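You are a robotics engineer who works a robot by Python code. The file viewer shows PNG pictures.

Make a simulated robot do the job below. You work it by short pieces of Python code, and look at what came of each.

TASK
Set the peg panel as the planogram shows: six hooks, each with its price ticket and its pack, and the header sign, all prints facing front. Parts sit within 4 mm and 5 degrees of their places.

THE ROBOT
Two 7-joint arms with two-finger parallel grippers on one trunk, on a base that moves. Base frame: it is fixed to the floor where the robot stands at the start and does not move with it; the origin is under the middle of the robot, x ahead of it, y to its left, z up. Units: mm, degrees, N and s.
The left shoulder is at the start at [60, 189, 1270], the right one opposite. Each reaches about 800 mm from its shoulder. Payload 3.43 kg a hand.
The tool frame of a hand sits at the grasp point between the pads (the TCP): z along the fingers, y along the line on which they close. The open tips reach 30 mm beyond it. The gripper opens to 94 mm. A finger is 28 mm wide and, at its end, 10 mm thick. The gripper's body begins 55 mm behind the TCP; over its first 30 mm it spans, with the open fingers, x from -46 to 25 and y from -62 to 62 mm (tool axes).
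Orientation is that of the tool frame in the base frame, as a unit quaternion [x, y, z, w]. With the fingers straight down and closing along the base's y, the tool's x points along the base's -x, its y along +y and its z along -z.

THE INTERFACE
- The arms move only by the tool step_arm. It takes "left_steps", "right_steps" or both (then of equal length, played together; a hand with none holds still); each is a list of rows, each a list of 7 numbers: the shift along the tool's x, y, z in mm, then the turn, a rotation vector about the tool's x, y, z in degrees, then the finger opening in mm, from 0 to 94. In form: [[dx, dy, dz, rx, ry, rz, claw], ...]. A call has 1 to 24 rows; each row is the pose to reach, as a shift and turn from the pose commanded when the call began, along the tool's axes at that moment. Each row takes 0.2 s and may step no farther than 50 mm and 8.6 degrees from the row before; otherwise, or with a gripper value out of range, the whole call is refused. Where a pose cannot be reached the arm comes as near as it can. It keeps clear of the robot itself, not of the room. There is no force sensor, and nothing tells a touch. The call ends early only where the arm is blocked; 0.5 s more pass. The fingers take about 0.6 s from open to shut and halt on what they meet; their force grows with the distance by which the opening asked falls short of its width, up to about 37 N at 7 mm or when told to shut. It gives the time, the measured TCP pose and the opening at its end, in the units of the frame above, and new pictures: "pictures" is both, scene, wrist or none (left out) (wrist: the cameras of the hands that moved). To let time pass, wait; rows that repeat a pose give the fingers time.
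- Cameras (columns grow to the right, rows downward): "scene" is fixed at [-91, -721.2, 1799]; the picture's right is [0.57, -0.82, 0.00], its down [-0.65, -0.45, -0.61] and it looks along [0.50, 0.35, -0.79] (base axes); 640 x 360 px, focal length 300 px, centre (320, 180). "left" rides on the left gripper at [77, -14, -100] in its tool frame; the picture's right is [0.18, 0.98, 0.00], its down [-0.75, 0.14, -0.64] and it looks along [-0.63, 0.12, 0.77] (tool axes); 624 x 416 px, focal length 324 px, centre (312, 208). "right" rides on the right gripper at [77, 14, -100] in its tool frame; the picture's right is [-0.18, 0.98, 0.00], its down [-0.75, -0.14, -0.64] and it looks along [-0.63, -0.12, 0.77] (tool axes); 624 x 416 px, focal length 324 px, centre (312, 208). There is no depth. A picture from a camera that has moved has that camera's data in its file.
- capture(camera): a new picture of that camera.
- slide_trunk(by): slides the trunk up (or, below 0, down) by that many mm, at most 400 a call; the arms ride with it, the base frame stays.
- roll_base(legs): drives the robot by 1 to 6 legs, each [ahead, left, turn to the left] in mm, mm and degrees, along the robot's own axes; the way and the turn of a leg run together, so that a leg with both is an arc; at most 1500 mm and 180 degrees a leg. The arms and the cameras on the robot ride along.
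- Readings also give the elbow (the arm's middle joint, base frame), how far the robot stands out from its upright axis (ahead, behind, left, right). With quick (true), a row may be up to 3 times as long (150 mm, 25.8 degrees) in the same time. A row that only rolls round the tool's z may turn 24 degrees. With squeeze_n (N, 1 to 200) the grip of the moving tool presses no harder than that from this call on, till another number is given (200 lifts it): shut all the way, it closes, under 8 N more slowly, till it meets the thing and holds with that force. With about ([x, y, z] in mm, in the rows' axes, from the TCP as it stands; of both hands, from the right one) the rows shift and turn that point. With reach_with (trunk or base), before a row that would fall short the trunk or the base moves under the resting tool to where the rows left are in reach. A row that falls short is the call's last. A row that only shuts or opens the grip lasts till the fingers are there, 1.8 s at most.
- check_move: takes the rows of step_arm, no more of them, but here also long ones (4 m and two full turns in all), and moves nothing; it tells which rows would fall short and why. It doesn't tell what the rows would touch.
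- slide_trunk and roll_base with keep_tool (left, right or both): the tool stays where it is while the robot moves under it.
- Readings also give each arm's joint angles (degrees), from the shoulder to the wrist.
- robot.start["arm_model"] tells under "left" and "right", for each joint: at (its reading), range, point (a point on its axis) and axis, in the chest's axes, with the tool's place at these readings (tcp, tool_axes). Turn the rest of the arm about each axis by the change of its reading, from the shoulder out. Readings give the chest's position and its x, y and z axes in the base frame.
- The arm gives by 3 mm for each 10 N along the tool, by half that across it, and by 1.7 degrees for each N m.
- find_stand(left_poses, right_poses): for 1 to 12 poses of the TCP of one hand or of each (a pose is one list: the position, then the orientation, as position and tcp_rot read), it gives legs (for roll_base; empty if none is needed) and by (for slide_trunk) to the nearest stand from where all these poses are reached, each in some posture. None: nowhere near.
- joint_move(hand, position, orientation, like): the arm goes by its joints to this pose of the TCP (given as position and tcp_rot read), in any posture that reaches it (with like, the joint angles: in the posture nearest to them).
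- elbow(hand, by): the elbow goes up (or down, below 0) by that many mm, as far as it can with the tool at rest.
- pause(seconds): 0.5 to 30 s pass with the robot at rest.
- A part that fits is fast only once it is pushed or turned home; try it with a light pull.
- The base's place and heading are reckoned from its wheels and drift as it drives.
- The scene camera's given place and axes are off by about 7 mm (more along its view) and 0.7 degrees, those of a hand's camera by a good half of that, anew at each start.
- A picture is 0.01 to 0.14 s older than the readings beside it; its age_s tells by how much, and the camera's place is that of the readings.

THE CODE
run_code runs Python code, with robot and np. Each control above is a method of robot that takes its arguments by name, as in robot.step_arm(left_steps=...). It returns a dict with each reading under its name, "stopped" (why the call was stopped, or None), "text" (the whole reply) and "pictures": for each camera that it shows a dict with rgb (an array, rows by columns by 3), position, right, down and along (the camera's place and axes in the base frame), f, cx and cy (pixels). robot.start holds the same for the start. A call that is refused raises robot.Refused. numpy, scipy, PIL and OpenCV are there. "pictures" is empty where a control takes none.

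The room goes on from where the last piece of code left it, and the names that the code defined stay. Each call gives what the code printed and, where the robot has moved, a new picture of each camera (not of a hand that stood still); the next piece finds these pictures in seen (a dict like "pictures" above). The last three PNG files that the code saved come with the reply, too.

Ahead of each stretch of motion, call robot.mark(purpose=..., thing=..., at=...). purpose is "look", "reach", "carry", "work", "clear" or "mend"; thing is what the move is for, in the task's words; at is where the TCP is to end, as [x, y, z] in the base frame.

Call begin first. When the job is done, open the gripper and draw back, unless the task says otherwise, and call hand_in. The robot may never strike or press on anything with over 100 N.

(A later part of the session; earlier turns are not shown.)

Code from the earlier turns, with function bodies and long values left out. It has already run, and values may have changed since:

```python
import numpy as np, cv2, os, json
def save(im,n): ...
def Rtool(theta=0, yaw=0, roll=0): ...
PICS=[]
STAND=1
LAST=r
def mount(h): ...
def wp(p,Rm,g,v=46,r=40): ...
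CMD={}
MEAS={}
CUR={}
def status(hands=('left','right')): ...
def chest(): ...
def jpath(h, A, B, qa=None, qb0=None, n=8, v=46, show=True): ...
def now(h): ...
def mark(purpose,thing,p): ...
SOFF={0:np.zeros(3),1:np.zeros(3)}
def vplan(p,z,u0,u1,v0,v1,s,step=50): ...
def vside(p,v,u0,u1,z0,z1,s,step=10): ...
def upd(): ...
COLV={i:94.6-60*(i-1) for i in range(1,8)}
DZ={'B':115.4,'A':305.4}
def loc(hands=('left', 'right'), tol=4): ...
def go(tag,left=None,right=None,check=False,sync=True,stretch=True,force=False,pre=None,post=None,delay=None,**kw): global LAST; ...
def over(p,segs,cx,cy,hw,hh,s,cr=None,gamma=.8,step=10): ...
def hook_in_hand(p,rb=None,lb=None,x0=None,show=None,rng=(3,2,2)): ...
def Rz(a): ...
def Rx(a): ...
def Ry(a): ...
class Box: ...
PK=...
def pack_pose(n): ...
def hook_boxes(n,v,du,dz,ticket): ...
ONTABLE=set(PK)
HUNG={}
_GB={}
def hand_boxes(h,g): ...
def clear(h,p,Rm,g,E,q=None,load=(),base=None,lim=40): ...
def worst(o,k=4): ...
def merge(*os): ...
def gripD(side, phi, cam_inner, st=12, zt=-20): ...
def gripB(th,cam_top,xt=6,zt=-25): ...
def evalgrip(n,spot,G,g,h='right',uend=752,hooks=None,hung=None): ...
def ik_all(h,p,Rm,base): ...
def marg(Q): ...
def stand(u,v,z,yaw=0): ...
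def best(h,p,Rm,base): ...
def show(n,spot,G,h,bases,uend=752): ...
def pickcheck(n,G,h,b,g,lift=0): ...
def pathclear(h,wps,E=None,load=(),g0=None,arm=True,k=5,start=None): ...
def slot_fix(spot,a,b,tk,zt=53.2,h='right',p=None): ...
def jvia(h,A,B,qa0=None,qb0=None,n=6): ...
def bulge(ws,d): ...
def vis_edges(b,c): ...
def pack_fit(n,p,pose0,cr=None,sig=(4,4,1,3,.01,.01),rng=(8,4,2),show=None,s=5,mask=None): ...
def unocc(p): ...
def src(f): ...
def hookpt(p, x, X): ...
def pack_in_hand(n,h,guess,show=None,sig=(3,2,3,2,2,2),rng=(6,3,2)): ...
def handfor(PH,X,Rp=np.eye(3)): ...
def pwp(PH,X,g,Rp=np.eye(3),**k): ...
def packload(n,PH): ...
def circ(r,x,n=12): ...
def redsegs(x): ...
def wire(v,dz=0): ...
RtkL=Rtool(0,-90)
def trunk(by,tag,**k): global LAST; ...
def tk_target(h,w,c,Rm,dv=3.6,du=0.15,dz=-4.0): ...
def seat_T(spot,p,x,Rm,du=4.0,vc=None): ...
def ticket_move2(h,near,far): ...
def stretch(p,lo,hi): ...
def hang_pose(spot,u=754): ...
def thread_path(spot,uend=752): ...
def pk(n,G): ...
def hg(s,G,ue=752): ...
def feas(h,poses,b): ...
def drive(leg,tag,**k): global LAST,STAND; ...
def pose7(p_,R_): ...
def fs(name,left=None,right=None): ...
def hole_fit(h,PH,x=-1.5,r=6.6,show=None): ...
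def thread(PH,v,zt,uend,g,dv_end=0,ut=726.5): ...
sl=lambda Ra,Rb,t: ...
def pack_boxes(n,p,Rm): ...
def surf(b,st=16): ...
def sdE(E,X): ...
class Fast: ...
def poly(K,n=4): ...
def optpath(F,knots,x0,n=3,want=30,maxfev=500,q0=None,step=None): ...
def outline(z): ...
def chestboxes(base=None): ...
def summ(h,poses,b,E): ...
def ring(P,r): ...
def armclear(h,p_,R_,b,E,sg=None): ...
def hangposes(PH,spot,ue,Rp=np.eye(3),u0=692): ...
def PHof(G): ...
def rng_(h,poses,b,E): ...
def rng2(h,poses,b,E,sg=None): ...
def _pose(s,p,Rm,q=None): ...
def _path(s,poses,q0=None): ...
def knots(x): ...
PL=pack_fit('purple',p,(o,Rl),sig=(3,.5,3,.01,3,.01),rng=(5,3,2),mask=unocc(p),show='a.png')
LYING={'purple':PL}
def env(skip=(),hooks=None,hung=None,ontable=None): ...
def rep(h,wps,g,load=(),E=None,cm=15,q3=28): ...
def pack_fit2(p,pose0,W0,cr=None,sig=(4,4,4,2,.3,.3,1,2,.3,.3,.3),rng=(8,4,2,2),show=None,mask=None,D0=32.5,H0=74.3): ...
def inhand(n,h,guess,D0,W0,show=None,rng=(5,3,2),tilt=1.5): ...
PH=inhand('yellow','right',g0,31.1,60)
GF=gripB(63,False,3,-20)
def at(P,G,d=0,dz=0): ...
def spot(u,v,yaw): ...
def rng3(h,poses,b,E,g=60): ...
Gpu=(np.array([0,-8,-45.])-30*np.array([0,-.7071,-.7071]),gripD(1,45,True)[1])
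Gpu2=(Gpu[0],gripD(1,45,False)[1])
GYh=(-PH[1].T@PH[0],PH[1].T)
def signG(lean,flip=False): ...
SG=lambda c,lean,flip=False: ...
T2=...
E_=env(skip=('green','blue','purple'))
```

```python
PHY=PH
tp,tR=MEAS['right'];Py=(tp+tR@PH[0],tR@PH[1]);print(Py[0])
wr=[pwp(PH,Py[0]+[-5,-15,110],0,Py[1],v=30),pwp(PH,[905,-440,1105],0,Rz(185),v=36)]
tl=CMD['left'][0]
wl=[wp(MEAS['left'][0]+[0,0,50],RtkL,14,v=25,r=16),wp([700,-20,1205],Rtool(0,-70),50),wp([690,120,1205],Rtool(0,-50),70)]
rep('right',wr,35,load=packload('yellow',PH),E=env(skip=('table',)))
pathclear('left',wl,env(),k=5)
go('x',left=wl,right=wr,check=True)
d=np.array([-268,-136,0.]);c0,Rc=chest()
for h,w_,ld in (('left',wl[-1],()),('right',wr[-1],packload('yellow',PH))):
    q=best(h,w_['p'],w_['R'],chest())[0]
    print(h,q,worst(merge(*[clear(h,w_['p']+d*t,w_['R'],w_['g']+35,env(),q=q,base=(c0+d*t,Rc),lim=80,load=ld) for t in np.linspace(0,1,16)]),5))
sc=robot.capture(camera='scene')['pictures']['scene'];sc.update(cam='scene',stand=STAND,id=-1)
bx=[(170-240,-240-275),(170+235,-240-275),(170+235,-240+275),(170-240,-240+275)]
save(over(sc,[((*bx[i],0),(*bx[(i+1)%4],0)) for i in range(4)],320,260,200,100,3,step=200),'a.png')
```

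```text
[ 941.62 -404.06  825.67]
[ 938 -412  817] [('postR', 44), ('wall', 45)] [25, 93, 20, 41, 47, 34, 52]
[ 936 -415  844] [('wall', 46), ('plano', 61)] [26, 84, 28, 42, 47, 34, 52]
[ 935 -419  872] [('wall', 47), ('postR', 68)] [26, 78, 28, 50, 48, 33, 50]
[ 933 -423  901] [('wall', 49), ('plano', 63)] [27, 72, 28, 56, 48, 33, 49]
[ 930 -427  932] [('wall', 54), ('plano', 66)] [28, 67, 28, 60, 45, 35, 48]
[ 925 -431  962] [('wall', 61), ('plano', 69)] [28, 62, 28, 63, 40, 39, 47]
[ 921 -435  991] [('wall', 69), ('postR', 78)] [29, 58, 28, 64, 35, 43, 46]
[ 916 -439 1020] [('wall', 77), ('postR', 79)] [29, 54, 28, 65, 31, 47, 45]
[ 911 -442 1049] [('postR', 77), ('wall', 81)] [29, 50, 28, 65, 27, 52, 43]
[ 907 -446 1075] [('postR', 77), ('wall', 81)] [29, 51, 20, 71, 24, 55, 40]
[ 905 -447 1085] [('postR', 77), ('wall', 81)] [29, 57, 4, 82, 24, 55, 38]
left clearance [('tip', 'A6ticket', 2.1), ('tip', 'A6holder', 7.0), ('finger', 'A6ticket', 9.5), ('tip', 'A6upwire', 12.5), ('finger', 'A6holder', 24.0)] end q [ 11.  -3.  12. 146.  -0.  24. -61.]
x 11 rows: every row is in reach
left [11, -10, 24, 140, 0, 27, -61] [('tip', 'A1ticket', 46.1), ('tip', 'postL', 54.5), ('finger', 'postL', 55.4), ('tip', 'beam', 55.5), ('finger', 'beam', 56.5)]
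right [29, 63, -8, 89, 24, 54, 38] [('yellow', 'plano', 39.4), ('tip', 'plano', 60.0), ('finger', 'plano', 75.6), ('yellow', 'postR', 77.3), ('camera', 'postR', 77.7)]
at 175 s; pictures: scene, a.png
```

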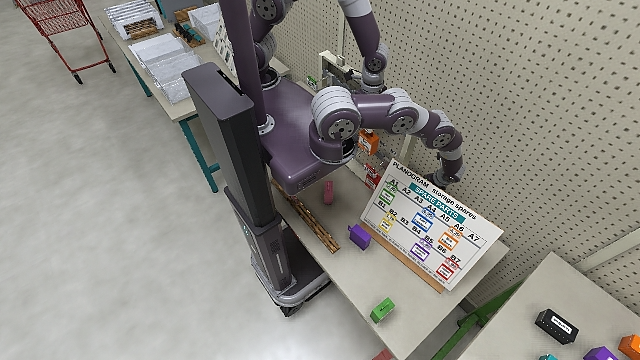

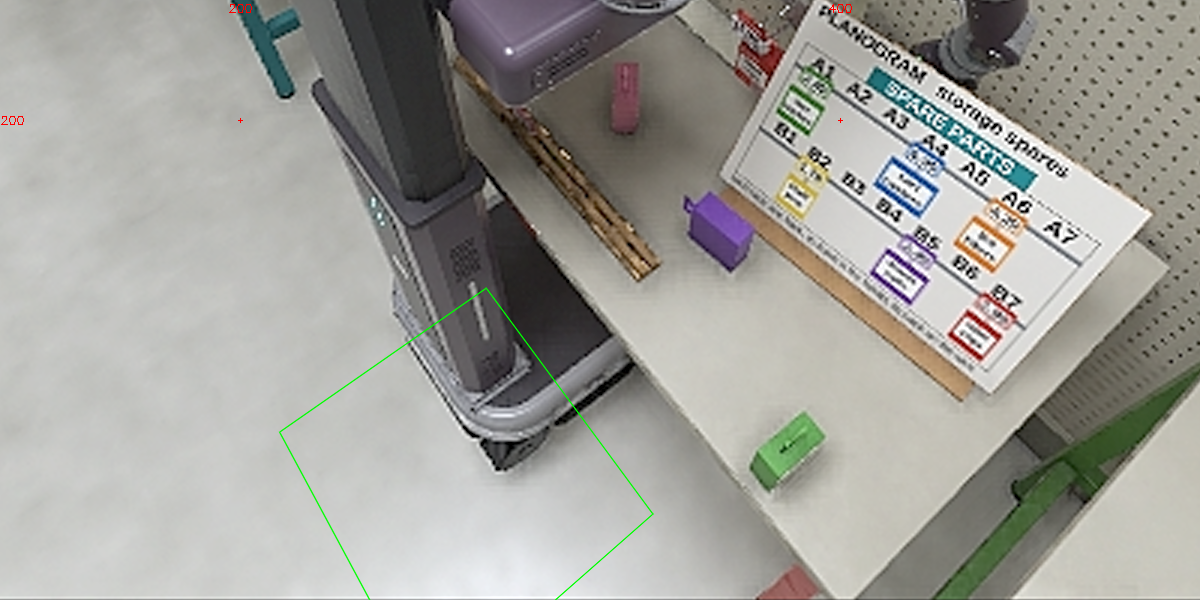

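```python
wr=[pwp(PH,Py[0]+[-5,-15,110],0,Py[1],v=30),pwp(PH,[885,-445,1100],0,Rz(175),v=36)]
wl=[wp(MEAS['left'][0]+[0,0,52],RtkL,14,v=25,r=16),wp([712,-50,1205],Rtool(0,-70),50),wp([718,70,1205],Rtool(0,-50),70)]
pathclear('right',wr,env(skip=('table',)),load=packload('yellow',PH),g0=35)
mark('carry','yellow pack (shelf pins)',wr[-1]['p']+d)
go('yeUp',left=wl,right=wr)
PH2=inhand('yellow','right',PH,30,60)
assert LAST['right_grip_width']>32 and np.linalg.norm(PH2[0]-PH[0])<5
drive([-268,-135,0],'stand3')
PH2=inhand('yellow','right',PH,30,60,'a.png')
```

```text
right clearance [('elbow', 'postR', 32.3)] end q [32. 50. 12. 86. 28. 48. 40.]
10 rows, t 178.1
yeUp {'left': 140, 'right': 141}
  left meas [ 717.11   69.23 1206.36] -cmd [-0.89 -0.77  1.36] rot [-0.02 -0.11  0.03] grip 70.1 q [-3.3, -1.3, 14.3, 140.2, -0.1, 26.5, -46.5]
  right meas [ 884.43 -453.88 1077.22] -cmd [ 0.34 -1.92 -2.47] rot [-0.16  0.02 -0.27] grip 34.1 q [32.1, 46.9, 19.2, 80.4, 28.1, 49.6, 40.6]
edges 52 med res 0.34 sd [0.09 0.09 0.59 0.2  0.23 0.64 0.15 0.15 0.05 0.33 0.05]
shift [ 0.01 -0.02  0.2  -0.01  0.   -0.15] D,W,H,tabW,tabH [30.04 60.01 74.3  32.11 24.  ]
in tool [ 14.81   0.02 -15.84] turn [-0.15  0.   -0.01]
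drive None [ 163.69 -239.9  1332.1 ] 0.15080719840184997 180.6
stand3 {'left': 142, 'right': 143}
  left meas [ 440.59  -62.48 1207.25] -cmd [-2.39  0.93  1.75] rot [-0.25 -0.07  0.08] grip 70.1 q [-3.3, -1.3, 14.3, 140.2, -0.1, 26.5, -46.4]
  right meas [ 610.62 -584.69 1078.71] -cmd [-0.86 -0.1  -1.48] rot [-0.31  0.19 -0.15] grip 34.1 q [32.2, 46.8, 19.3, 80.6, 28.2, 49.5, 40.5]
edges 55 med res 0.26 sd [0.09 0.1  0.56 0.18 0.19 0.69 0.13 0.16 0.05 0.37 0.05]
shift [ 0.21 -0.05 -1.06  0.11 -0.9   0.01] D,W,H,tabW,tabH [30.   60.04 74.3  31.92 24.  ]
in tool [ 14.32  -0.17 -14.68] turn [ 0.01 -0.9   0.11]
at 181 s; pictures: scene, right, left, a.png
```

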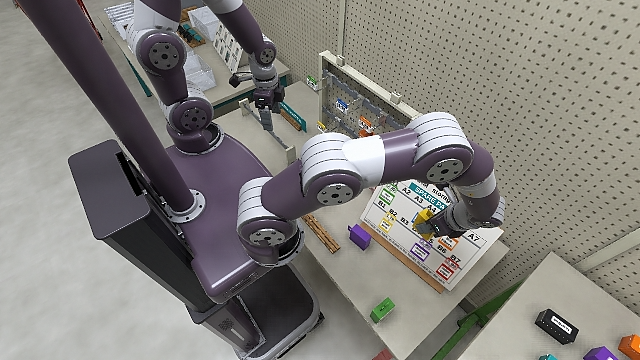

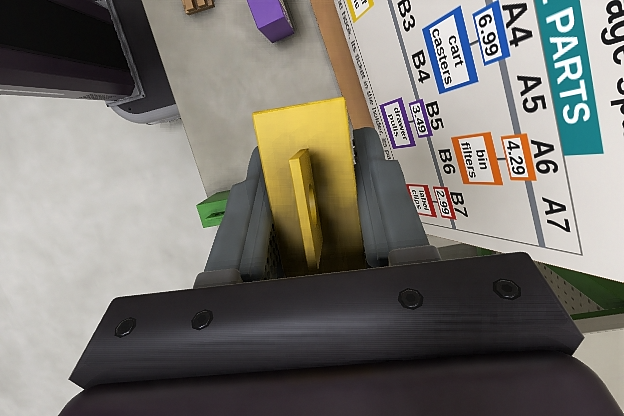

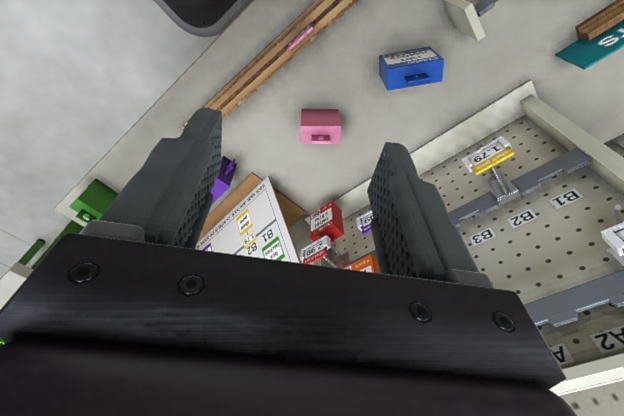

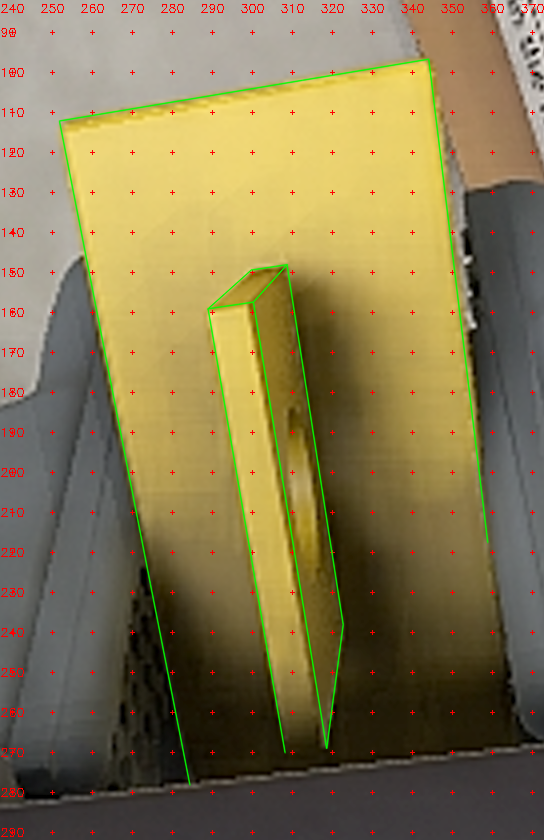

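```python
loc(('left',),7);loc(('left',),4);print(SOFF)
save(np.hstack([vside(PICS[139] if False else PICS[71],-368,440,500,715,770,10,step=10),vside(PICS[108],56,440,500,715,770,10,step=10)]),'a.png')
save(vplan(PICS[112],720,420,680,-20,170,5,step=20),'b.png')
Pb=pack_fit2(CUR['left'],pack_pose('blue'),84.4,D0=33.3,sig=(4,4,.7,2,.1,.1,.2,.2,.1,.1,.1),rng=(5,3,2));print(Pb[0])
Pk=pack_fit2(CUR['left'],pack_pose('pink'),70,D0=33.3,sig=(4,4,.7,2,.1,.1,.2,.5,.1,.1,.1),rng=(5,3,2));print(Pk[0])
```

```text
holes 142 52 53
  left loc [ 444.07  -62.59 1207.07] -cmd [1.09 0.82 1.57] rot [-0.21 -0.11  0.17] dp [ 0.01 -0.   -0.22 -0.06  0.01 -0.  ]
holes 142 52 53
  left loc [ 444.08  -62.6  1207.08] -cmd [1.09 0.81 1.58] rot [-0.21 -0.11  0.17] dp [ 0.01 -0.   -0.22 -0.06  0.01 -0.  ]
{0: array([-2.72, -0.13,  0.27]), 1: array([0., 0., 0.]), 2: array([-0.17, -1.17, -0.12]), 3: array([ 3.43, -1.44, -0.21])}
edges 34 med res 0.22 sd [0.34 0.32 0.68 0.66 0.1  0.1  0.19 0.19 0.1  0.1  0.1 ]
shift [-1.88  0.33  0.    0.08  0.   -0.  ] D,W,H,tabW,tabH [33.29 84.41 74.3  32.   24.  ]
[612.11  14.   794.3 ]
edges 30 med res 0.2 sd [0.48 0.39 0.71 1.   0.11 0.1  0.2  0.6  0.1  0.1  0.1 ]
shift [ 0.51 -1.45 -0.1   0.19  0.02 -0.  ] D,W,H,tabW,tabH [33.33 69.64 74.3  32.   23.99]
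[ 601.72 -160.15  794.2 ]
at 181 s; pictures: a.png, b.png
```

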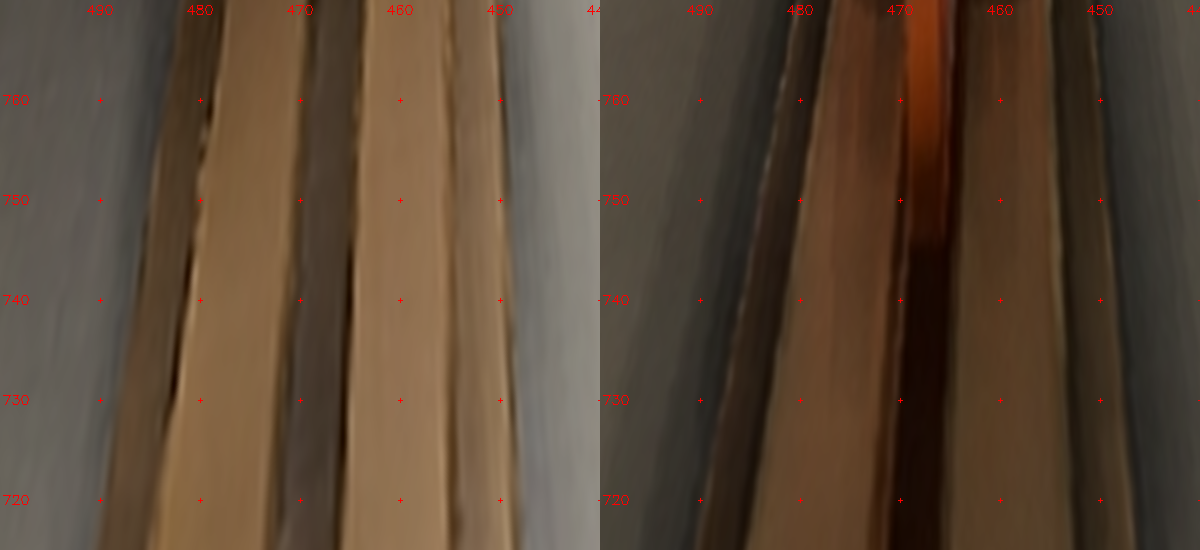

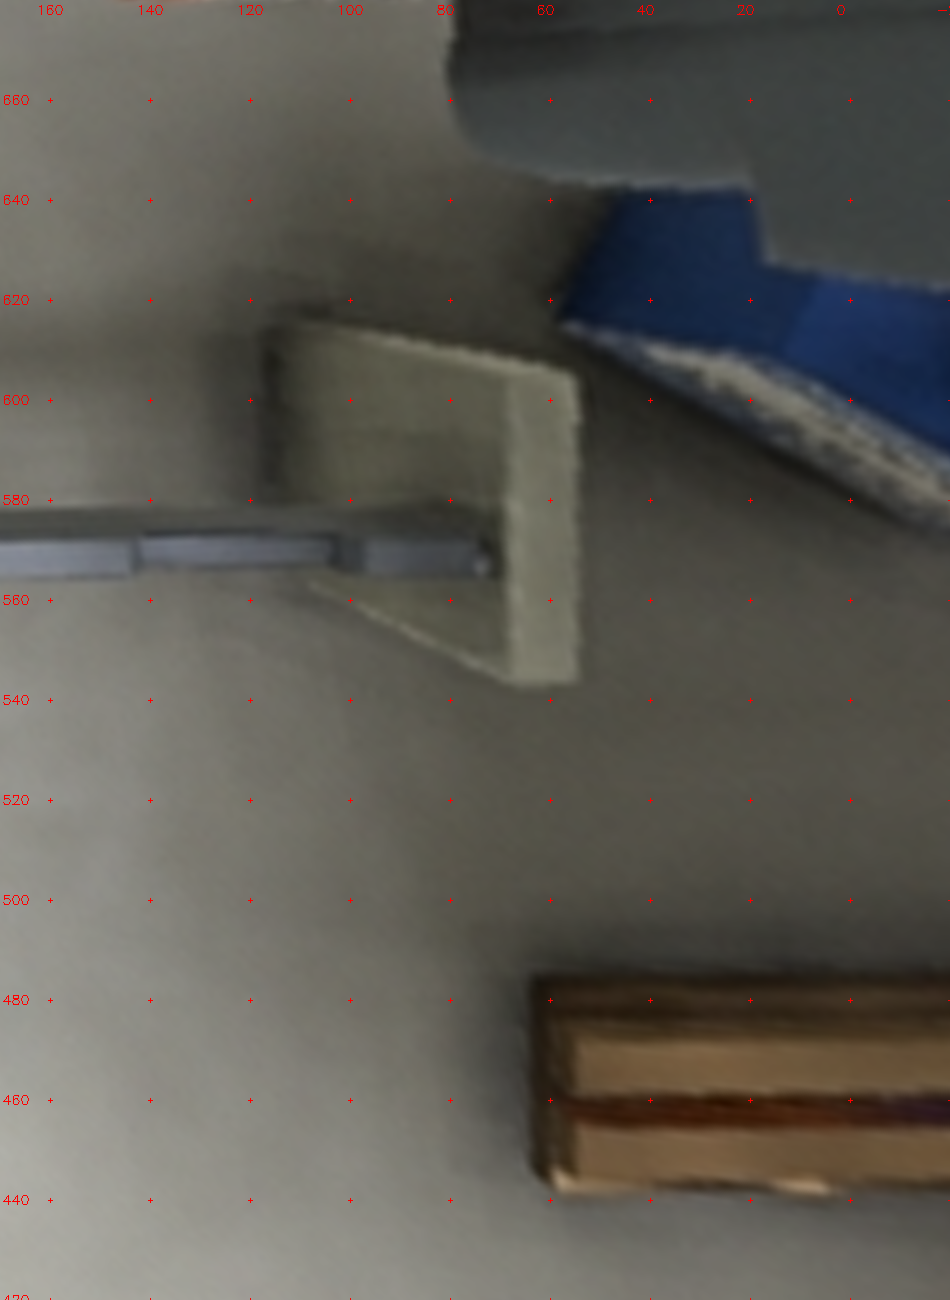

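```python
_env2=env
def env(skip=(),hooks=None,hung=None,ontable=None):
    E=[b for b in _env2(skip,hooks,hung,ontable) if b.n not in('rail','rackR','clipL','clipR')]
    N=[Box('rail',(448,-378,720),(488,65,745)),Box('pinkticket',(465,-123,720),(472,-70,763)),Box('rackR',(565,101.5,720),(616.5,114,812)),Box('clipL',(814,39,1169),(830,72,1200)),Box('clipR',(814.5,-243,1169),(831,-210,1200))]
    return E+[b for b in N if not (skip and b.n.startswith(tuple(skip)))]
for th,xt,zt,dy in ((63,3,-20,0),(56,3,-19,0),(56,3,-19,3),(52,3,-20,0),(52,3,-20,3)):
    G=gripB(th,False,xt,zt);Pb=pack_pose('blue');Pb=(Pb[0],Pb[1]@Rz(dy))
    a_=worst(merge(*[clear('left',*at(Pb,G,d,dz),93,env(skip=('blue',))) for d,dz in ((0,0),(5,8),(10,20),(20,35),(30,45))]),3)
    for pit in (0,-5,-9):
        print(th,dy,pit,a_,'|',worst(merge(*[clear('left',a,b,85,env(skip=('A4lowwire','blue')),load=packload('blue',PHof(G))) for a,b in hangposes(PHof(G),'A4',749,Ry(pit))]),3))
```

```text
63 0 0 [('finger', 'rackR', -3.5), ('camera', 'rail', -0.8), ('block', 'rackR', 5.7)] | [('bluetab', 'A4holder', 12.6), ('bump', 'A4holder', 13.4), ('bump', 'A4ticket', 15.9)]
63 0 -5 [('finger', 'rackR', -3.5), ('camera', 'rail', -0.8), ('block', 'rackR', 5.7)] | [('bluetab', 'A4holder', 12.6), ('bluetab', 'A4ticket', 15.9), ('bump', 'A4holder', 17.3)]
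63 0 -9 [('finger', 'rackR', -3.5), ('camera', 'rail', -0.8), ('block', 'rackR', 5.7)] | [('bluetab', 'A4holder', 12.6), ('bluetab', 'A4ticket', 15.9), ('bump', 'A4holder', 20.2)]
56 0 0 [('finger', 'rackR', -0.8), ('block', 'rackR', 5.7), ('finger', 'rackbar', 9.3)] | [('bump', 'A4holder', 3.2), ('bump', 'A4ticket', 5.7), ('bluetab', 'A4holder', 12.6)]
56 0 -5 [('finger', 'rackR', -0.8), ('block', 'rackR', 5.7), ('finger', 'rackbar', 9.3)] | [('bump', 'A4holder', 7.9), ('bump', 'A4ticket', 10.4), ('bluetab', 'A4holder', 12.6)]
56 0 -9 [('finger', 'rackR', -0.8), ('block', 'rackR', 5.7), ('finger', 'rackbar', 9.3)] | [('bump', 'A4holder', 11.3), ('bluetab', 'A4holder', 12.6), ('bump', 'A4ticket', 13.8)]
56 3 0 [('finger', 'rackR', 0.5), ('block', 'rackR', 10.1), ('finger', 'rackbar', 13.0)] | [('bump', 'A4holder', 3.2), ('bump', 'A4ticket', 5.7), ('bluetab', 'A4holder', 12.6)]
56 3 -5 [('finger', 'rackR', 0.5), ('block', 'rackR', 10.1), ('finger', 'rackbar', 13.0)] | [('bump', 'A4holder', 7.9), ('bump', 'A4ticket', 10.4), ('bluetab', 'A4holder', 12.6)]
56 3 -9 [('finger', 'rackR', 0.5), ('block', 'rackR', 10.1), ('finger', 'rackbar', 13.0)] | [('bump', 'A4holder', 11.3), ('bluetab', 'A4holder', 12.6), ('bump', 'A4ticket', 13.8)]
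52 0 0 [('finger', 'rackR', 1.8), ('block', 'rackR', 5.8), ('finger', 'rackbar', 10.0)] | [('bump', 'A4holder', -1.8), ('bump', 'A4ticket', -0.3), ('block', 'A4holder', 11.0)]
52 0 -5 [('finger', 'rackR', 1.8), ('block', 'rackR', 5.8), ('finger', 'rackbar', 10.0)] | [('bump', 'A4holder', 2.0), ('bump', 'A4ticket', 4.5), ('bluetab', 'A4holder', 12.6)]
52 0 -9 [('finger', 'rackR', 1.8), ('block', 'rackR', 5.8), ('finger', 'rackbar', 10.0)] | [('bump', 'A4holder', 5.6), ('bump', 'A4ticket', 8.1), ('bluetab', 'A4holder', 12.6)]
52 3 0 [('finger', 'rackR', 3.2), ('block', 'rackR', 10.1), ('finger', 'rackbar', 13.1)] | [('bump', 'A4holder', -1.8), ('bump', 'A4ticket', -0.3), ('block', 'A4holder', 11.0)]
52 3 -5 [('finger', 'rackR', 3.2), ('block', 'rackR', 10.1), ('finger', 'rackbar', 13.1)] | [('bump', 'A4holder', 2.0), ('bump', 'A4ticket', 4.5), ('bluetab', 'A4holder', 12.6)]
52 3 -9 [('finger', 'rackR', 3.2), ('block', 'rackR', 10.1), ('finger', 'rackbar', 13.1)] | [('bump', 'A4holder', 5.6), ('bump', 'A4ticket', 8.1), ('bluetab', 'A4holder', 12.6)]
at 181 s; pictures: none, as the robot has not moved
```

```python
def hand_boxes(h,g):
    k=(h,round(g),'v2')
    if k not in _GB:
        B=[Box('block',(-23.5,-48.5,-106),(25,48.5,-55)),Box('bump',(-46,-19,-100),(-23,19,-55))]
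        for s in (-1,1): B+=[Box('tip',(-14,s*g/2,13),(14,s*(g/2+11),30)),Box('finger',(-14,s*(g/2-2),-55),(14,s*(g/2+15),13)),Box('carrier',(-15,s*(g/2),-85),(15,s*(g/2+15),-50))]
        t,Rm=mount(h);B+=[Box('camera',(-20,-18,-28),(20,18,4),t,Rm),Box('bracket',(30,t[1]-14,-140),(85,t[1]+14,-110))]
        _GB[k]=B
    return _GB[k]
b4=stand(167,-241,1227)
for th,xt,zt in ((42,3,-19),(46,3,-19),(50,3,-19),(46,0,-19)):
    G=gripB(th,True,xt,zt);Pb=pack_pose('blue')
    a_=worst(merge(*[clear('left',*at(Pb,G,d,dz),92,env(skip=('blue',))) for d,dz in ((0,0),(5,8),(10,20),(20,35),(30,45))]),3)
    print(th,xt,a_,best('left',*at(Pb,G),b4))
    for pit in (0,-5,-9):
        hp_=hangposes(PHof(G),'A4',749,Ry(pit))
        print('    ',pit,worst(merge(*[clear('left',a,b,85,env(skip=('A4lowwire','blue')),load=packload('blue',PHof(G))) for a,b in hp_]),3),best('left',*hp_[-1],b4))
```

```text
42 3 [('finger', 'rackR', 10.7), ('carrier', 'rackR', 13.8), ('block', 'rackR', 15.9)] [[29, 43, 92, 32, 108, 37, 18], [29, 43, 92, 32, -72, -37, -162]]
     0 [('block', 'A4holder', -3.2), ('block', 'A4ticket', -0.7), ('block', 'A4upwire', 9.3)] [[-5, 4, 72, 65, -131, 4, -46], [-5, 6, 68, 69, 37, -6, 147]]
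     -5 [('block', 'A4holder', 0.9), ('block', 'A4ticket', 3.4), ('finger', 'A4holder', 10.2)] [[-5, -3, 88, 53, -142, 6, -34], [-5, -2, 84, 57, 30, -8, 154]]
     -9 [('block', 'A4holder', 4.0), ('block', 'A4ticket', 6.5), ('finger', 'A4holder', 11.4)] [[-5, -5, 92, 52, -158, 11, -19], [-5, -5, 92, 52, 22, -11, 161]]
46 3 [('finger', 'rackR', 7.8), ('carrier', 'rackR', 9.0), ('block', 'rackR', 11.6)] [[31, 46, 92, 31, 109, 41, 15], [31, 91, -8, 112, -49, -55, 164]]
     0 [('block', 'A4holder', 2.3), ('block', 'A4ticket', 4.8), ('finger', 'A4holder', 10.4)] [[-5, -2, 84, 57, -145, 6, -31], [-5, 0, 80, 61, 28, -8, 156]]
     -5 [('block', 'A4holder', 6.1), ('block', 'A4ticket', 8.6), ('finger', 'A4holder', 12.3)] [[-5, -5, 92, 53, -158, 11, -18], [-5, -5, 92, 53, 22, -11, 162]]
     -9 [('block', 'A4holder', 9.0), ('block', 'A4ticket', 11.5), ('bluetab', 'A4holder', 12.6)] [[-5, -4, 92, 55, 15, -18, 169]]
50 3 [('carrier', 'rackR', 4.1), ('finger', 'rackR', 4.4), ('block', 'rackR', 7.7)] [[33, 49, 92, 28, 109, 46, 13], [33, 94, -8, 111, -52, -59, 163]]
     0 [('block', 'A4holder', 7.5), ('block', 'A4ticket', 10.0), ('bluetab', 'A4holder', 12.6)] [[-5, -6, 92, 53, -156, 10, -21], [-5, -6, 92, 53, 24, -10, 159]]
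     -5 [('block', 'A4holder', 11.1), ('bluetab', 'A4holder', 12.6), ('block', 'A4ticket', 13.6)] [[-6, -5, 92, 56, 14, -18, 169]]
     -9 [('bluetab', 'A4holder', 12.6), ('block', 'A4holder', 13.7), ('bluetab', 'A4ticket', 15.9)] []
46 0 [('finger', 'rackR', 6.5), ('carrier', 'rackR', 8.4), ('block', 'rackR', 10.3)] [[31, 46, 92, 31, 109, 41, 15], [31, 91, -8, 112, -50, -55, 163]]
     0 [('block', 'A4holder', 5.3), ('block', 'A4ticket', 7.8), ('finger', 'A4holder', 11.1)] [[-5, -3, 84, 58, -147, 7, -29], [-5, -3, 84, 58, 33, -7, 151]]
     -5 [('block', 'A4holder', 9.1), ('block', 'A4ticket', 11.6), ('bluetab', 'A4holder', 12.6)] [[-5, -6, 92, 54, -159, 12, -17], [-5, -6, 92, 54, 21, -12, 163]]
     -9 [('block', 'A4holder', 12.0), ('bluetab', 'A4holder', 12.6), ('block', 'A4ticket', 14.5)] [[-6, -5, 92, 56, 14, -19, 170]]
at 181 s; pictures: none, as the robot has not moved
```

```python
Pb0=pack_pose('blue');Ep=[b for b in env() if b.n.startswith(('rack','rail','table'))];Eb=pack_boxes('blue',*Pb0)
for th,zt in ((52,-18),(56,-18),(60,-18),(56,-15)):
  G=gripB(th,False,1,zt)
  hs=[worst(merge(*[clear('left',a,b,85,env(skip=('A4lowwire','blue'))) for a,b in hangposes(PHof(G),'A4',748,Ry(pit))]),1)[0][2] for pit in (0,-5,-9)]
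  for dy in (0,5,9):
    row=[]
    for off,g in ((0,93),(-1.5,93),(0,90)):
        Pb=(Pb0[0]+Pb0[1]@[0,off,0],Pb0[1]@Rz(dy));ps=[at(Pb,G,d,dz) for d,dz in ((0,0),(3,8),(6,20),(10,35))]
        row.append((worst(merge(*[clear('left',*x,g,Ep) for x in ps]),1)[0][2],worst(merge(*[clear('left',*x,g,Eb) for x in ps]),1)[0][2]))
    print(th,zt,dy,row,'hang',hs)
```

```text
52 -18 0 [(1.8, 2.3), (2.4, 0.8), (2.4, 0.8)] hang [1.8, 5.1, 8.9]
52 -18 5 [(4.0, 1.0), (5.2, -0.5), (5.3, -0.5)] hang [1.8, 5.1, 8.9]
52 -18 9 [(6.8, 0.2), (8.0, -1.3), (8.0, -1.3)] hang [1.8, 5.1, 8.9]
56 -18 0 [(-1.6, 2.3), (-1.0, 0.8), (-1.0, 0.8)] hang [6.2, 10.9, 14.4]
56 -18 5 [(0.9, 1.0), (1.6, -0.5), (1.7, -0.5)] hang [6.2, 10.9, 14.4]
56 -18 9 [(5.4, 0.2), (6.8, -1.3), (6.9, -1.3)] hang [6.2, 10.9, 14.4]
60 -18 0 [(-4.8, 2.3), (-3.9, 0.8), (-3.9, 0.8)] hang [12.1, 16.5, 19.7]
60 -18 5 [(-0.1, 1.0), (1.4, -0.5), (1.4, -0.5)] hang [12.1, 16.5, 19.7]
60 -18 9 [(5.4, 0.2), (5.5, -1.2), (5.7, -1.3)] hang [12.1, 16.5, 19.7]
56 -15 0 [(-0.4, 2.3), (0.4, 0.8), (0.4, 0.8)] hang [6.9, 11.2, 14.9]
56 -15 5 [(2.0, 1.0), (3.2, -0.5), (3.2, -0.5)] hang [6.9, 11.2, 14.9]
56 -15 9 [(5.4, 0.2), (6.9, -0.2), (6.9, -0.4)] hang [6.9, 11.2, 14.9]
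at 181 s; pictures: none, as the robot has not moved
```

```python
mark('carry','yellow pack (shelf pins)',MEAS['right'][0]-[0,0,105])
trunk(-105,'down3')
loc(('left',),5)
PH=PHY
tp,tR=MEAS['right'];Py=(tp+tR@PH[0],tR@PH[1]);print(Py[0])
YS=spot(556,-560,290)
wr=[pwp(PH,[590,-572,930],0,Rz(220)),pwp(PH,[562,-562,850],0,Rz(275),r=25),pwp(PH,YS[0]+[0,0,16],0,YS[1],v=25,r=6),pwp(PH,YS[0]+[0,0,0.5],0,YS[1],v=6)]
rep('right',wr,35,load=packload('yellow',PH),E=env(skip=('table',)))
GBF=gripB(55,False,1,-18);Pb=(Pb0[0],Pb0[1]@Rz(7))
pre=at(Pb,GBF,30,25);print(pre[0],best('left',*pre,chest()))
A2=at(Pb,GBF,70,90)
ws=jpath('left',now('left'),(A2[0],A2[1],94),qb0=[35,70,20,100,-60,-60,-10],n=5)
wl=ws+[wp(*pre,94,v=28)]
rep('left',wl,94)
go('x',left=wl,right=wr,check=True)
```

```text
trunk None -104.79999999999995 [ 164.01 -237.92 1227.3 ]
down3 {'left': 144, 'right': 145}
  left meas [ 444.13  -61.76 1102.28] -cmd [1.15 1.64 1.58] rot [-0.06 -0.05  0.2 ] grip 70.1 q [-3.3, -1.5, 14.5, 140.1, -0.1, 26.7, -46.5]
  right meas [ 613.02 -583.01  973.65] -cmd [ 1.54  1.58 -1.73] rot [-0.28  0.12 -0.13] grip 33.6 q [32.2, 46.7, 19.3, 80.6, 28.1, 49.5, 40.5]
holes 144 27 29
  left loc [ 444.59  -61.71 1102.61] -cmd [1.61 1.7  1.91] rot [-0.11 -0.1   0.16] dp [ 0.12  0.03  0.25 -0.01 -0.07  0.02]
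[ 614.17 -576.01  993.98]
[ 613 -583  971] [('chestplate', 84), ('column', 84)] [32, 44, 28, 73, 27, 52, 41]
[ 610 -582  963] [('chestplate', 84), ('column', 84)] [31, 46, 28, 71, 24, 53, 37]
[ 607 -581  952] [('chestplate', 84), ('column', 84)] [31, 48, 28, 68, 21, 55, 33]
[ 604 -580  941] [('chestplate', 84), ('column', 84)] [30, 54, 20, 72, 19, 55, 28]
[ 600 -579  930] [('chestplate', 84), ('column', 84)] [29, 60, 12, 75, 16, 55, 23]
[ 597 -578  919] [('chestplate', 84), ('column', 84)] [28, 64, 8, 76, 13, 55, 19]
[ 594 -577  908] [('chestplate', 84), ('column', 84)] [26, 65, 8, 75, 10, 55, 15]
[ 590 -575  897] [('chestplate', 84), ('column', 84)] [25, 67, 8, 74, 7, 55, 11]
[ 587 -573  886] [('chestplate', 84), ('column', 84)] [24, 67, 12, 71, 4, 54, 7]
[ 583 -571  875] [('chestplate', 84), ('column', 84)] [22, 65, 20, 65, 0, 55, 3]
[ 580 -568  863] [('green', 82), ('column', 84)] [21, 63, 28, 59, -3, 55, -1]
[ 576 -566  852] [('green', 76), ('planobase', 80)] [19, 64, 28, 59, -6, 53, -4]
[ 573 -564  841] [('planobase', 72), ('green', 73)] [18, 65, 28, 60, -9, 51, -8]
[ 569 -562  830] [('planobase', 66), ('green', 70)] [16, 66, 28, 61, -13, 48, -11]
[ 567 -561  818] [('planobase', 59), ('green', 69)] [15, 68, 28, 61, -15, 46, -12]
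[ 565 -560  807] [('planobase', 53), ('green', 68)] [15, 69, 28, 61, -17, 45, -14]
[ 564 -558  796] [('planobase', 49), ('green', 68)] [14, 71, 28, 60, -20, 43, -15]
[ 563 -558  785] [('planobase', 47), ('purple', 65)] [13, 72, 28, 59, -21, 42, -15]
[ 563 -558  779] [('planobase', 47), ('purple', 63)] [13, 74, 28, 58, -21, 42, -15]
[ 563 -558  774] [('planobase', 47), ('purple', 62)] [13, 74, 28, 57, -21, 42, -15]
[568.93  30.76 835.71] [[37, 76, 20, 107, -49, -68, -20]]
left qb [ 44.  55.  27. 120. -55. -66. -22.] err 0.0 [[498, -14, 1059], [532, 23, 1014], [548, 43, 970], [549, 48, 938], [539, 43, 924]]
[ 452  -55 1096] [('chestplate', 67), ('column', 84)] [-2, -8, 28, 131, -1, 27, -47]
[ 472  -37 1080] [('chestplate', 68), ('column', 84)] [2, -3, 28, 131, -3, 20, -47]
[ 499  -12 1056] [('chestplate', 76), ('column', 84)] [7, 4, 28, 129, -5, 9, -48]
[ 521   11 1027] [('chestplate', 84), ('column', 84)] [13, 17, 20, 132, -26, -5, -31]
[539  31 996] [('chestplate', 84), ('column', 84)] [19, 21, 28, 126, -30, -17, -30]
[547  42 971] [('chestplate', 84), ('column', 84)] [25, 29, 28, 124, -35, -29, -29]
[549  46 953] [('chestplate', 84), ('column', 84)] [30, 36, 28, 123, -40, -39, -28]
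[548  47 940] [('chestplate', 84), ('column', 84)] [34, 42, 28, 122, -44, -47, -26]
[545  46 932] [('chestplate', 84), ('column', 84)] [38, 47, 28, 121, -49, -55, -24]
[541  44 925] [('chestplate', 84), ('column', 84)] [42, 52, 28, 120, -53, -62, -23]
[548  39 896] [('rackR', 58), ('rackbar', 61)] [41, 60, 28, 114, -53, -67, -22]
[557  36 871] [('rackR', 35), ('rackbar', 41)] [39, 65, 28, 109, -51, -67, -21]
[565  32 847] [('rackR', 20), ('rackbar', 27)] [37, 70, 28, 104, -50, -68, -20]
[569  31 836] [('rackR', 15), ('blue', 18)] [37, 72, 28, 101, -49, -67, -19]
x 20 rows: left hand would fall short: row 13, 14, 15, 16, 17, 18, 19, 20 (row 13: joint 3, 7 at its end (1 is at the shoulder); short by 4.0 mm and 3.0 degrees; another posture of the arm reaches the last pose; with reach_with the robot looks for a place from which the rows are in reach)
at 182 s; pictures: scene, right, left
```

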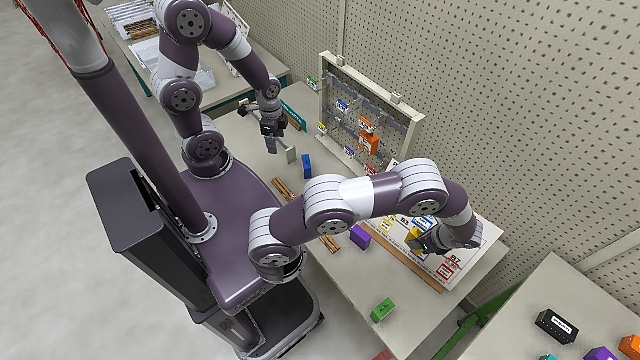

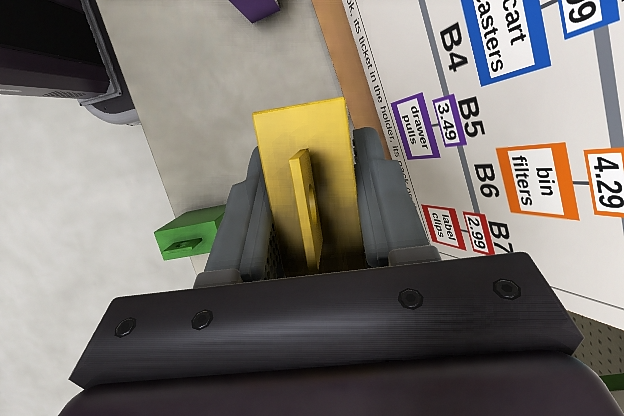

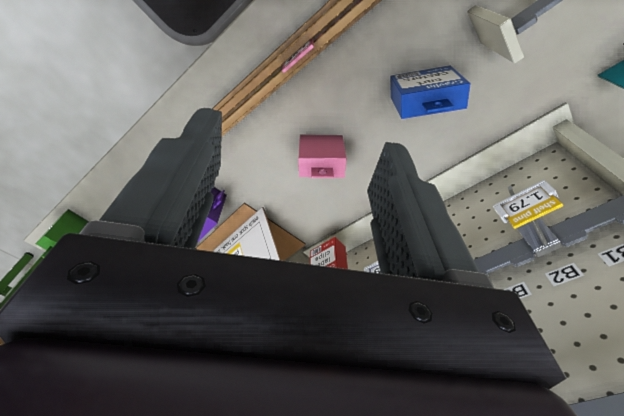

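```python
import inspect, types
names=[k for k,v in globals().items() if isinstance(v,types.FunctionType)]
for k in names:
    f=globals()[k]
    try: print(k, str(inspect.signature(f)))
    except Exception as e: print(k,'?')
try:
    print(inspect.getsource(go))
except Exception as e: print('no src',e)
```

```text
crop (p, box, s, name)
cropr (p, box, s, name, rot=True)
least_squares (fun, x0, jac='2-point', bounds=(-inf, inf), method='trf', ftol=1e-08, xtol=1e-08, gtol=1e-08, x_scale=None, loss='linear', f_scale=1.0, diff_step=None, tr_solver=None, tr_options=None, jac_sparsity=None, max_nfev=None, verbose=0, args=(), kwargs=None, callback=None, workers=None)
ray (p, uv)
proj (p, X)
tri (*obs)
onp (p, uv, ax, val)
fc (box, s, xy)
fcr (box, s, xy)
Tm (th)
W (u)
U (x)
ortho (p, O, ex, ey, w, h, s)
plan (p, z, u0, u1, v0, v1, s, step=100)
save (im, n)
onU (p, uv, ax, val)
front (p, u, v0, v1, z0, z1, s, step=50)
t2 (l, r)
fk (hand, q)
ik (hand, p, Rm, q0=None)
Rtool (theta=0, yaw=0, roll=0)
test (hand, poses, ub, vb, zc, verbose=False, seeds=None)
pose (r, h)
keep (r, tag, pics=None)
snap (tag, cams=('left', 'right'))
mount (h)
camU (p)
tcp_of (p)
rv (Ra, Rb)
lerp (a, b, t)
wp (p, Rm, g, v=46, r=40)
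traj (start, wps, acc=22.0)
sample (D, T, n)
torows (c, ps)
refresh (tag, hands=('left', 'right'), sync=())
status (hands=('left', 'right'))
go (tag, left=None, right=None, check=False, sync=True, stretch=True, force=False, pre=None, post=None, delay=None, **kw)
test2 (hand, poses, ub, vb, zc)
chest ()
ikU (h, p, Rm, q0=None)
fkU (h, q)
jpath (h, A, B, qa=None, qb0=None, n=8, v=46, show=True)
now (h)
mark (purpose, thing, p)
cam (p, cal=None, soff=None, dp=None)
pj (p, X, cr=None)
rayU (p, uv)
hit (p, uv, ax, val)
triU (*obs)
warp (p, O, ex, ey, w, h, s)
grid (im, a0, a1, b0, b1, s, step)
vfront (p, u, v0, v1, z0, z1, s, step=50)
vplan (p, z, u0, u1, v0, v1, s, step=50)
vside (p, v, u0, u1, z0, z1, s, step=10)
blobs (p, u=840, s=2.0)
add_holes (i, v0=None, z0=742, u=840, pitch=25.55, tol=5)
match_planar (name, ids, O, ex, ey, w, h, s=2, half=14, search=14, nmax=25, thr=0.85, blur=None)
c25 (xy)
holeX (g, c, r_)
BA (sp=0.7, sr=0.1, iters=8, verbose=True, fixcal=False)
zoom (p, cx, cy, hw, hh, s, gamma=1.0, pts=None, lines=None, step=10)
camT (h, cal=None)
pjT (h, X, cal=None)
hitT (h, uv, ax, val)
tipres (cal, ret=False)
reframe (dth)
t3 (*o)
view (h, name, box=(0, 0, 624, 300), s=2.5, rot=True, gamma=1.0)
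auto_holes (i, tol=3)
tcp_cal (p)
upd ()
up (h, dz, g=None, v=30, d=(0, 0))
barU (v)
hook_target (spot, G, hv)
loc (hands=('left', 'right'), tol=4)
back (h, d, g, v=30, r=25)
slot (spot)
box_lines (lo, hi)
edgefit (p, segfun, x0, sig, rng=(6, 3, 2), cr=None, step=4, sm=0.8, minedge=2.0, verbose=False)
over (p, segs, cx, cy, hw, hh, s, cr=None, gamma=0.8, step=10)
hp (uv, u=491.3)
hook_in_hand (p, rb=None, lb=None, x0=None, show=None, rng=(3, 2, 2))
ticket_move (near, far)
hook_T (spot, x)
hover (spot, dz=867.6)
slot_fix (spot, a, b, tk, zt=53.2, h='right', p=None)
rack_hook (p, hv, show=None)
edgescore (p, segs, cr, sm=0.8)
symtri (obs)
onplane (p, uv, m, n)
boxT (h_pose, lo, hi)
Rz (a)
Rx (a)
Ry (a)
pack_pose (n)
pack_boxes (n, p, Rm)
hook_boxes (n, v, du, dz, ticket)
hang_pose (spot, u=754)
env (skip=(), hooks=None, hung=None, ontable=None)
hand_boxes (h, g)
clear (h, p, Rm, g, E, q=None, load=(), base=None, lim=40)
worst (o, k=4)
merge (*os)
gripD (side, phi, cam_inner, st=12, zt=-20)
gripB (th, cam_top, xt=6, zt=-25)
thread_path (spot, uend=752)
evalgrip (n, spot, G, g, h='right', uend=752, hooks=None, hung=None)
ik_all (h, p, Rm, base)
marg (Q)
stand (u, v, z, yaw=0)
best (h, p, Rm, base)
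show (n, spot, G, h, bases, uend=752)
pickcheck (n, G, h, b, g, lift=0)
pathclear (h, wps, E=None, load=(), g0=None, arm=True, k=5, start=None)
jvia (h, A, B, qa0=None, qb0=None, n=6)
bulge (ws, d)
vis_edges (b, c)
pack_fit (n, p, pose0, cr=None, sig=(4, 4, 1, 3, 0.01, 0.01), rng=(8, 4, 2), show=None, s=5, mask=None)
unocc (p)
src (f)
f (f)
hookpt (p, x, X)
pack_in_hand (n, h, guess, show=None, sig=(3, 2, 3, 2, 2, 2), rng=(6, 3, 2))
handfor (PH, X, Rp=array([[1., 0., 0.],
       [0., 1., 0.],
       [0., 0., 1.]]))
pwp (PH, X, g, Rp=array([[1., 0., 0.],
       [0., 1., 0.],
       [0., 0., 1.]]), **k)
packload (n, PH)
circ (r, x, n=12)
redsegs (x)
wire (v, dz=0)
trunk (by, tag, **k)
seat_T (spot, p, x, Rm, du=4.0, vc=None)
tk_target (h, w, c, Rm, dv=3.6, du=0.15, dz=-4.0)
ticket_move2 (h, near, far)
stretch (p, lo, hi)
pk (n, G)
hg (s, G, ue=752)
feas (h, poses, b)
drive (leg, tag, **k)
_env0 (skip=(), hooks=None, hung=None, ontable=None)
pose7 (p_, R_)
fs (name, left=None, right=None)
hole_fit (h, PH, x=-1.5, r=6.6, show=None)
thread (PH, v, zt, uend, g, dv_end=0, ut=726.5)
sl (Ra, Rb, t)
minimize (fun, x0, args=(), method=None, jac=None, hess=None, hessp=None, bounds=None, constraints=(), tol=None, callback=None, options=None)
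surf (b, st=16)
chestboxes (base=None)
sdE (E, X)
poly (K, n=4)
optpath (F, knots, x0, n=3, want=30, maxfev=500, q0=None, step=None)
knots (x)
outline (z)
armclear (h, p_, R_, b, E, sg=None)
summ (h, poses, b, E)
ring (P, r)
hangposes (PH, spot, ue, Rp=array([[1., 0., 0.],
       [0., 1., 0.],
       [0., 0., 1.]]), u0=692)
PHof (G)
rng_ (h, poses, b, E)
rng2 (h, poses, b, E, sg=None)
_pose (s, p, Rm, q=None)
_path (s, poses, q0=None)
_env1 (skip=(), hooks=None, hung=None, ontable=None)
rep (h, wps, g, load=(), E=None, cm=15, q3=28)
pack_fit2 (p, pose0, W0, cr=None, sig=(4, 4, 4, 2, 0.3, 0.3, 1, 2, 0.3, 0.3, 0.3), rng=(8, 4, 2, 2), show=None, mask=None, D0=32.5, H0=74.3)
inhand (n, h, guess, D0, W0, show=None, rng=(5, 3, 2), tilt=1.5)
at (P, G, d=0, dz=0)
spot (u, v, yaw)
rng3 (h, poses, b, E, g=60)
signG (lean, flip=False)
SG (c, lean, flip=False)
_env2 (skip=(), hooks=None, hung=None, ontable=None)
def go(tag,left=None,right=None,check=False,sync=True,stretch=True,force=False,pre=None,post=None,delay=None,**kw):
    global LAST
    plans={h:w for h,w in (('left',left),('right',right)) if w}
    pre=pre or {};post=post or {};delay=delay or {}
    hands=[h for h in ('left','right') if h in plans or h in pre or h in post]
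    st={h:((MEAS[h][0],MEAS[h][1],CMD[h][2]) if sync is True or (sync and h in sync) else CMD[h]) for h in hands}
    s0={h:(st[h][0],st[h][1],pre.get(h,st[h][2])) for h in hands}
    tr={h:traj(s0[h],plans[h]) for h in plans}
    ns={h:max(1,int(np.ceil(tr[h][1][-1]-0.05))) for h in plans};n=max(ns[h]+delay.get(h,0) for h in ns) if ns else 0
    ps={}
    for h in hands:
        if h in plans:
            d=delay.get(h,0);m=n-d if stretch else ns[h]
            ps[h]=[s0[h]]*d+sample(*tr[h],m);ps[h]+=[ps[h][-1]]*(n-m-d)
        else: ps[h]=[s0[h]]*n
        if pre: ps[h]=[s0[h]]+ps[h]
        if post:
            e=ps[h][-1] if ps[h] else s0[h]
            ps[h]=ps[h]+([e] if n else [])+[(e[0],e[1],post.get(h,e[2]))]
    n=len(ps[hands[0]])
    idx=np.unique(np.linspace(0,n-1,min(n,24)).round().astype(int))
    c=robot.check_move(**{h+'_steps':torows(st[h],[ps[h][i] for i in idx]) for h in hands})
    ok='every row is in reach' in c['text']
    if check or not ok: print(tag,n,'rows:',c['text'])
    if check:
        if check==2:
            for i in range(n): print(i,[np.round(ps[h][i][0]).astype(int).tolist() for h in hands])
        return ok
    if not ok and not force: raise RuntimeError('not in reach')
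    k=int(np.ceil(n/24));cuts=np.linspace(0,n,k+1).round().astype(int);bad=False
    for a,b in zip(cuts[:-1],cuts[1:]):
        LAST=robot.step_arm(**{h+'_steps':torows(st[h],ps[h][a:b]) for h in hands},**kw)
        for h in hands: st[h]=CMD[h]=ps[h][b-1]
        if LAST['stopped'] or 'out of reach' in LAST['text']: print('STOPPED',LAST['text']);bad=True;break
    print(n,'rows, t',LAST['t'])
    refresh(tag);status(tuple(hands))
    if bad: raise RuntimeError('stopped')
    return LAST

at 182 s; pictures: none, as the robot has not moved
```

```python
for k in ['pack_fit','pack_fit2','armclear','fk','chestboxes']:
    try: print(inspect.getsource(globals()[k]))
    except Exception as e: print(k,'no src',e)
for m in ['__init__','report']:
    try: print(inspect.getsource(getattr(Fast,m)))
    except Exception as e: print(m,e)
print('PK',PK,ONTABLE,HUNG,LYING)
print('COLV',COLV,'DZ',DZ,'SOFF',SOFF)
status()
print('wr',[(np.round(w[0],1),w[2:]) for w in wr])
print('wl',[(np.round(w[0],1),w[2:]) for w in wl])
print('PHY',PHY,'Pb',Pb,'Pb0',Pb0,'Gpu',Gpu)
```

```text
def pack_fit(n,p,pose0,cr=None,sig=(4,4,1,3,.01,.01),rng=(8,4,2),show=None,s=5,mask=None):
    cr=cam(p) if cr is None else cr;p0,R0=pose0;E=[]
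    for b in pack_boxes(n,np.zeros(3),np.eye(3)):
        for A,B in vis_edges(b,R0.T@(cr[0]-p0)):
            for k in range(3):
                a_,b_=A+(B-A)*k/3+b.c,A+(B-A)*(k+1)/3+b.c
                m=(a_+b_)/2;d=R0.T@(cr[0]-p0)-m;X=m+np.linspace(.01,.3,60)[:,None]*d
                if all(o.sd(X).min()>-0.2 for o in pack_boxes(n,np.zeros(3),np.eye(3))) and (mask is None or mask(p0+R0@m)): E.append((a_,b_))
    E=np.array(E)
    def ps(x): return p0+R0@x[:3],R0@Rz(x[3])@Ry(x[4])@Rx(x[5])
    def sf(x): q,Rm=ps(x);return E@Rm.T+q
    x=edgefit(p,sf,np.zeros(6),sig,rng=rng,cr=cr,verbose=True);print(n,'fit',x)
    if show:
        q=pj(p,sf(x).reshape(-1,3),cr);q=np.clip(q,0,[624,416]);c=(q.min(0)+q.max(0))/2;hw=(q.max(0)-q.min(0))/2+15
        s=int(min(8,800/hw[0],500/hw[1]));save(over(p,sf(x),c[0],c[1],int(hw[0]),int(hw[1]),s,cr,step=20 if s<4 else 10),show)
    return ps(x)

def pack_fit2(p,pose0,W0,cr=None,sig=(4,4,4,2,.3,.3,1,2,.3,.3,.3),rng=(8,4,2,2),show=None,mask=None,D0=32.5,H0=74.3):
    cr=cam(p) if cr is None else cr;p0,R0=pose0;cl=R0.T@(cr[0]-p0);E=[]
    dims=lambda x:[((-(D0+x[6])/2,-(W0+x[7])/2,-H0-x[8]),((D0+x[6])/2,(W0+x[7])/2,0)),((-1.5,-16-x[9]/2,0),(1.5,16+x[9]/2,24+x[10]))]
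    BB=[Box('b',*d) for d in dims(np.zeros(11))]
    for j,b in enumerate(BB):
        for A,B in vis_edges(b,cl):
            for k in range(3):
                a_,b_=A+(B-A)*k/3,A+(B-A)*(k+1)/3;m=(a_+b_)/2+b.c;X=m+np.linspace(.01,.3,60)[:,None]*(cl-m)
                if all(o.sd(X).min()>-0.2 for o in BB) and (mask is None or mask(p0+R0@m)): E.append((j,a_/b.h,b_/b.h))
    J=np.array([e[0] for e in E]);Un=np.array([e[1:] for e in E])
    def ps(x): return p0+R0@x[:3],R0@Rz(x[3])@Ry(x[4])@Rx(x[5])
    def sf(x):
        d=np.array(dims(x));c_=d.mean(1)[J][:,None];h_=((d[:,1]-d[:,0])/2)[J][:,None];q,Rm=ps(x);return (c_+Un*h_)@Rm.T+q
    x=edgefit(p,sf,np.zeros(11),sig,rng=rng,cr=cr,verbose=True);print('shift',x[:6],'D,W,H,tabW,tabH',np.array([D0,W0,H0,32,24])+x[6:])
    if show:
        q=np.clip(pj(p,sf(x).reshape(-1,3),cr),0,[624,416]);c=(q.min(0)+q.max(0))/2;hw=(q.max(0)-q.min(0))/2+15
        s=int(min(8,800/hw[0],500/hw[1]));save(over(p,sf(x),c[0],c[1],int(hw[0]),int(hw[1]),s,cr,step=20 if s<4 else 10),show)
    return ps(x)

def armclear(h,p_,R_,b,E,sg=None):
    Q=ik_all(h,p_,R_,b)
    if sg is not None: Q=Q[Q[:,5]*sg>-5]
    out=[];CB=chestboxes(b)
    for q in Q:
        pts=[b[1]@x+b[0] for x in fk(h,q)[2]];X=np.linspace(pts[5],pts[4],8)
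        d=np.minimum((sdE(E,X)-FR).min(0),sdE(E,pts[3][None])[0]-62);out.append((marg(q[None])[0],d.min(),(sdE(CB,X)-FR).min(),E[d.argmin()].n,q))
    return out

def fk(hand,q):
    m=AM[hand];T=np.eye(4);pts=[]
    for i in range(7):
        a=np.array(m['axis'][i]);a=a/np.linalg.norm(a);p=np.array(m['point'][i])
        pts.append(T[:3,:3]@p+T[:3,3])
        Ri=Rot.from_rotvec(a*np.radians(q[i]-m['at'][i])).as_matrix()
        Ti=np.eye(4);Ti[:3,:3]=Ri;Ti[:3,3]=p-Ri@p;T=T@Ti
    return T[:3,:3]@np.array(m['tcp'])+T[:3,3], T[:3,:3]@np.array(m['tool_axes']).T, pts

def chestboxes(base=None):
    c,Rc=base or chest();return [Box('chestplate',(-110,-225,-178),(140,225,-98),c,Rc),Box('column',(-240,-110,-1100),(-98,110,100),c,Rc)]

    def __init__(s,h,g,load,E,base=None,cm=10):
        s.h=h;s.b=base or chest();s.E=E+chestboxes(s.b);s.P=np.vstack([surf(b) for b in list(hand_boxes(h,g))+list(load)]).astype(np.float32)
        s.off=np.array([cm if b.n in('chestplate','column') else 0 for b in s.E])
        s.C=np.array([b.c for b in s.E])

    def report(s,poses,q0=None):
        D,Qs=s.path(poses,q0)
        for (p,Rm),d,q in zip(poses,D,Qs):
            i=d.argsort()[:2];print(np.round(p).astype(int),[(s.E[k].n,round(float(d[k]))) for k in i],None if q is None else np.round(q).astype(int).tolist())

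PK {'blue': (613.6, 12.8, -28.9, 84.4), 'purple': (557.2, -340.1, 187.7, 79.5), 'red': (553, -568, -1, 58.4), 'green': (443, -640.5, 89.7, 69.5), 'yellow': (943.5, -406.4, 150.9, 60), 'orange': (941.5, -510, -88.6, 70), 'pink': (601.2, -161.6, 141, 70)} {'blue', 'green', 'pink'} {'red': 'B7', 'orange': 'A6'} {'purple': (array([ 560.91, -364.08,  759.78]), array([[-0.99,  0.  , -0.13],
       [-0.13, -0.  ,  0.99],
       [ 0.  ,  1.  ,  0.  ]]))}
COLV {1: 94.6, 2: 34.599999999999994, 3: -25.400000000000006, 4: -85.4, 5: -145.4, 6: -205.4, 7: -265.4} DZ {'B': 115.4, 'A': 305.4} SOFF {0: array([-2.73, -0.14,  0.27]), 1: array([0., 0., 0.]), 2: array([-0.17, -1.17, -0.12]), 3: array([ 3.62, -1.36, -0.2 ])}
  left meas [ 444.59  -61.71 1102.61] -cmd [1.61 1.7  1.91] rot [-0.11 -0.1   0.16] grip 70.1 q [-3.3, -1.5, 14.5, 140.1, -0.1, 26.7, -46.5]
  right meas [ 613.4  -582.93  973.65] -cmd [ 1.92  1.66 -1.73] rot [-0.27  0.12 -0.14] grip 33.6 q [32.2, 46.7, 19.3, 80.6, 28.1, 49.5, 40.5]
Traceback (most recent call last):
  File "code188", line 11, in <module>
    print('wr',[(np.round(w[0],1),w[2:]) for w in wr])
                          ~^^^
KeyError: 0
at 182 s; pictures: none, as the robot has not moved
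```

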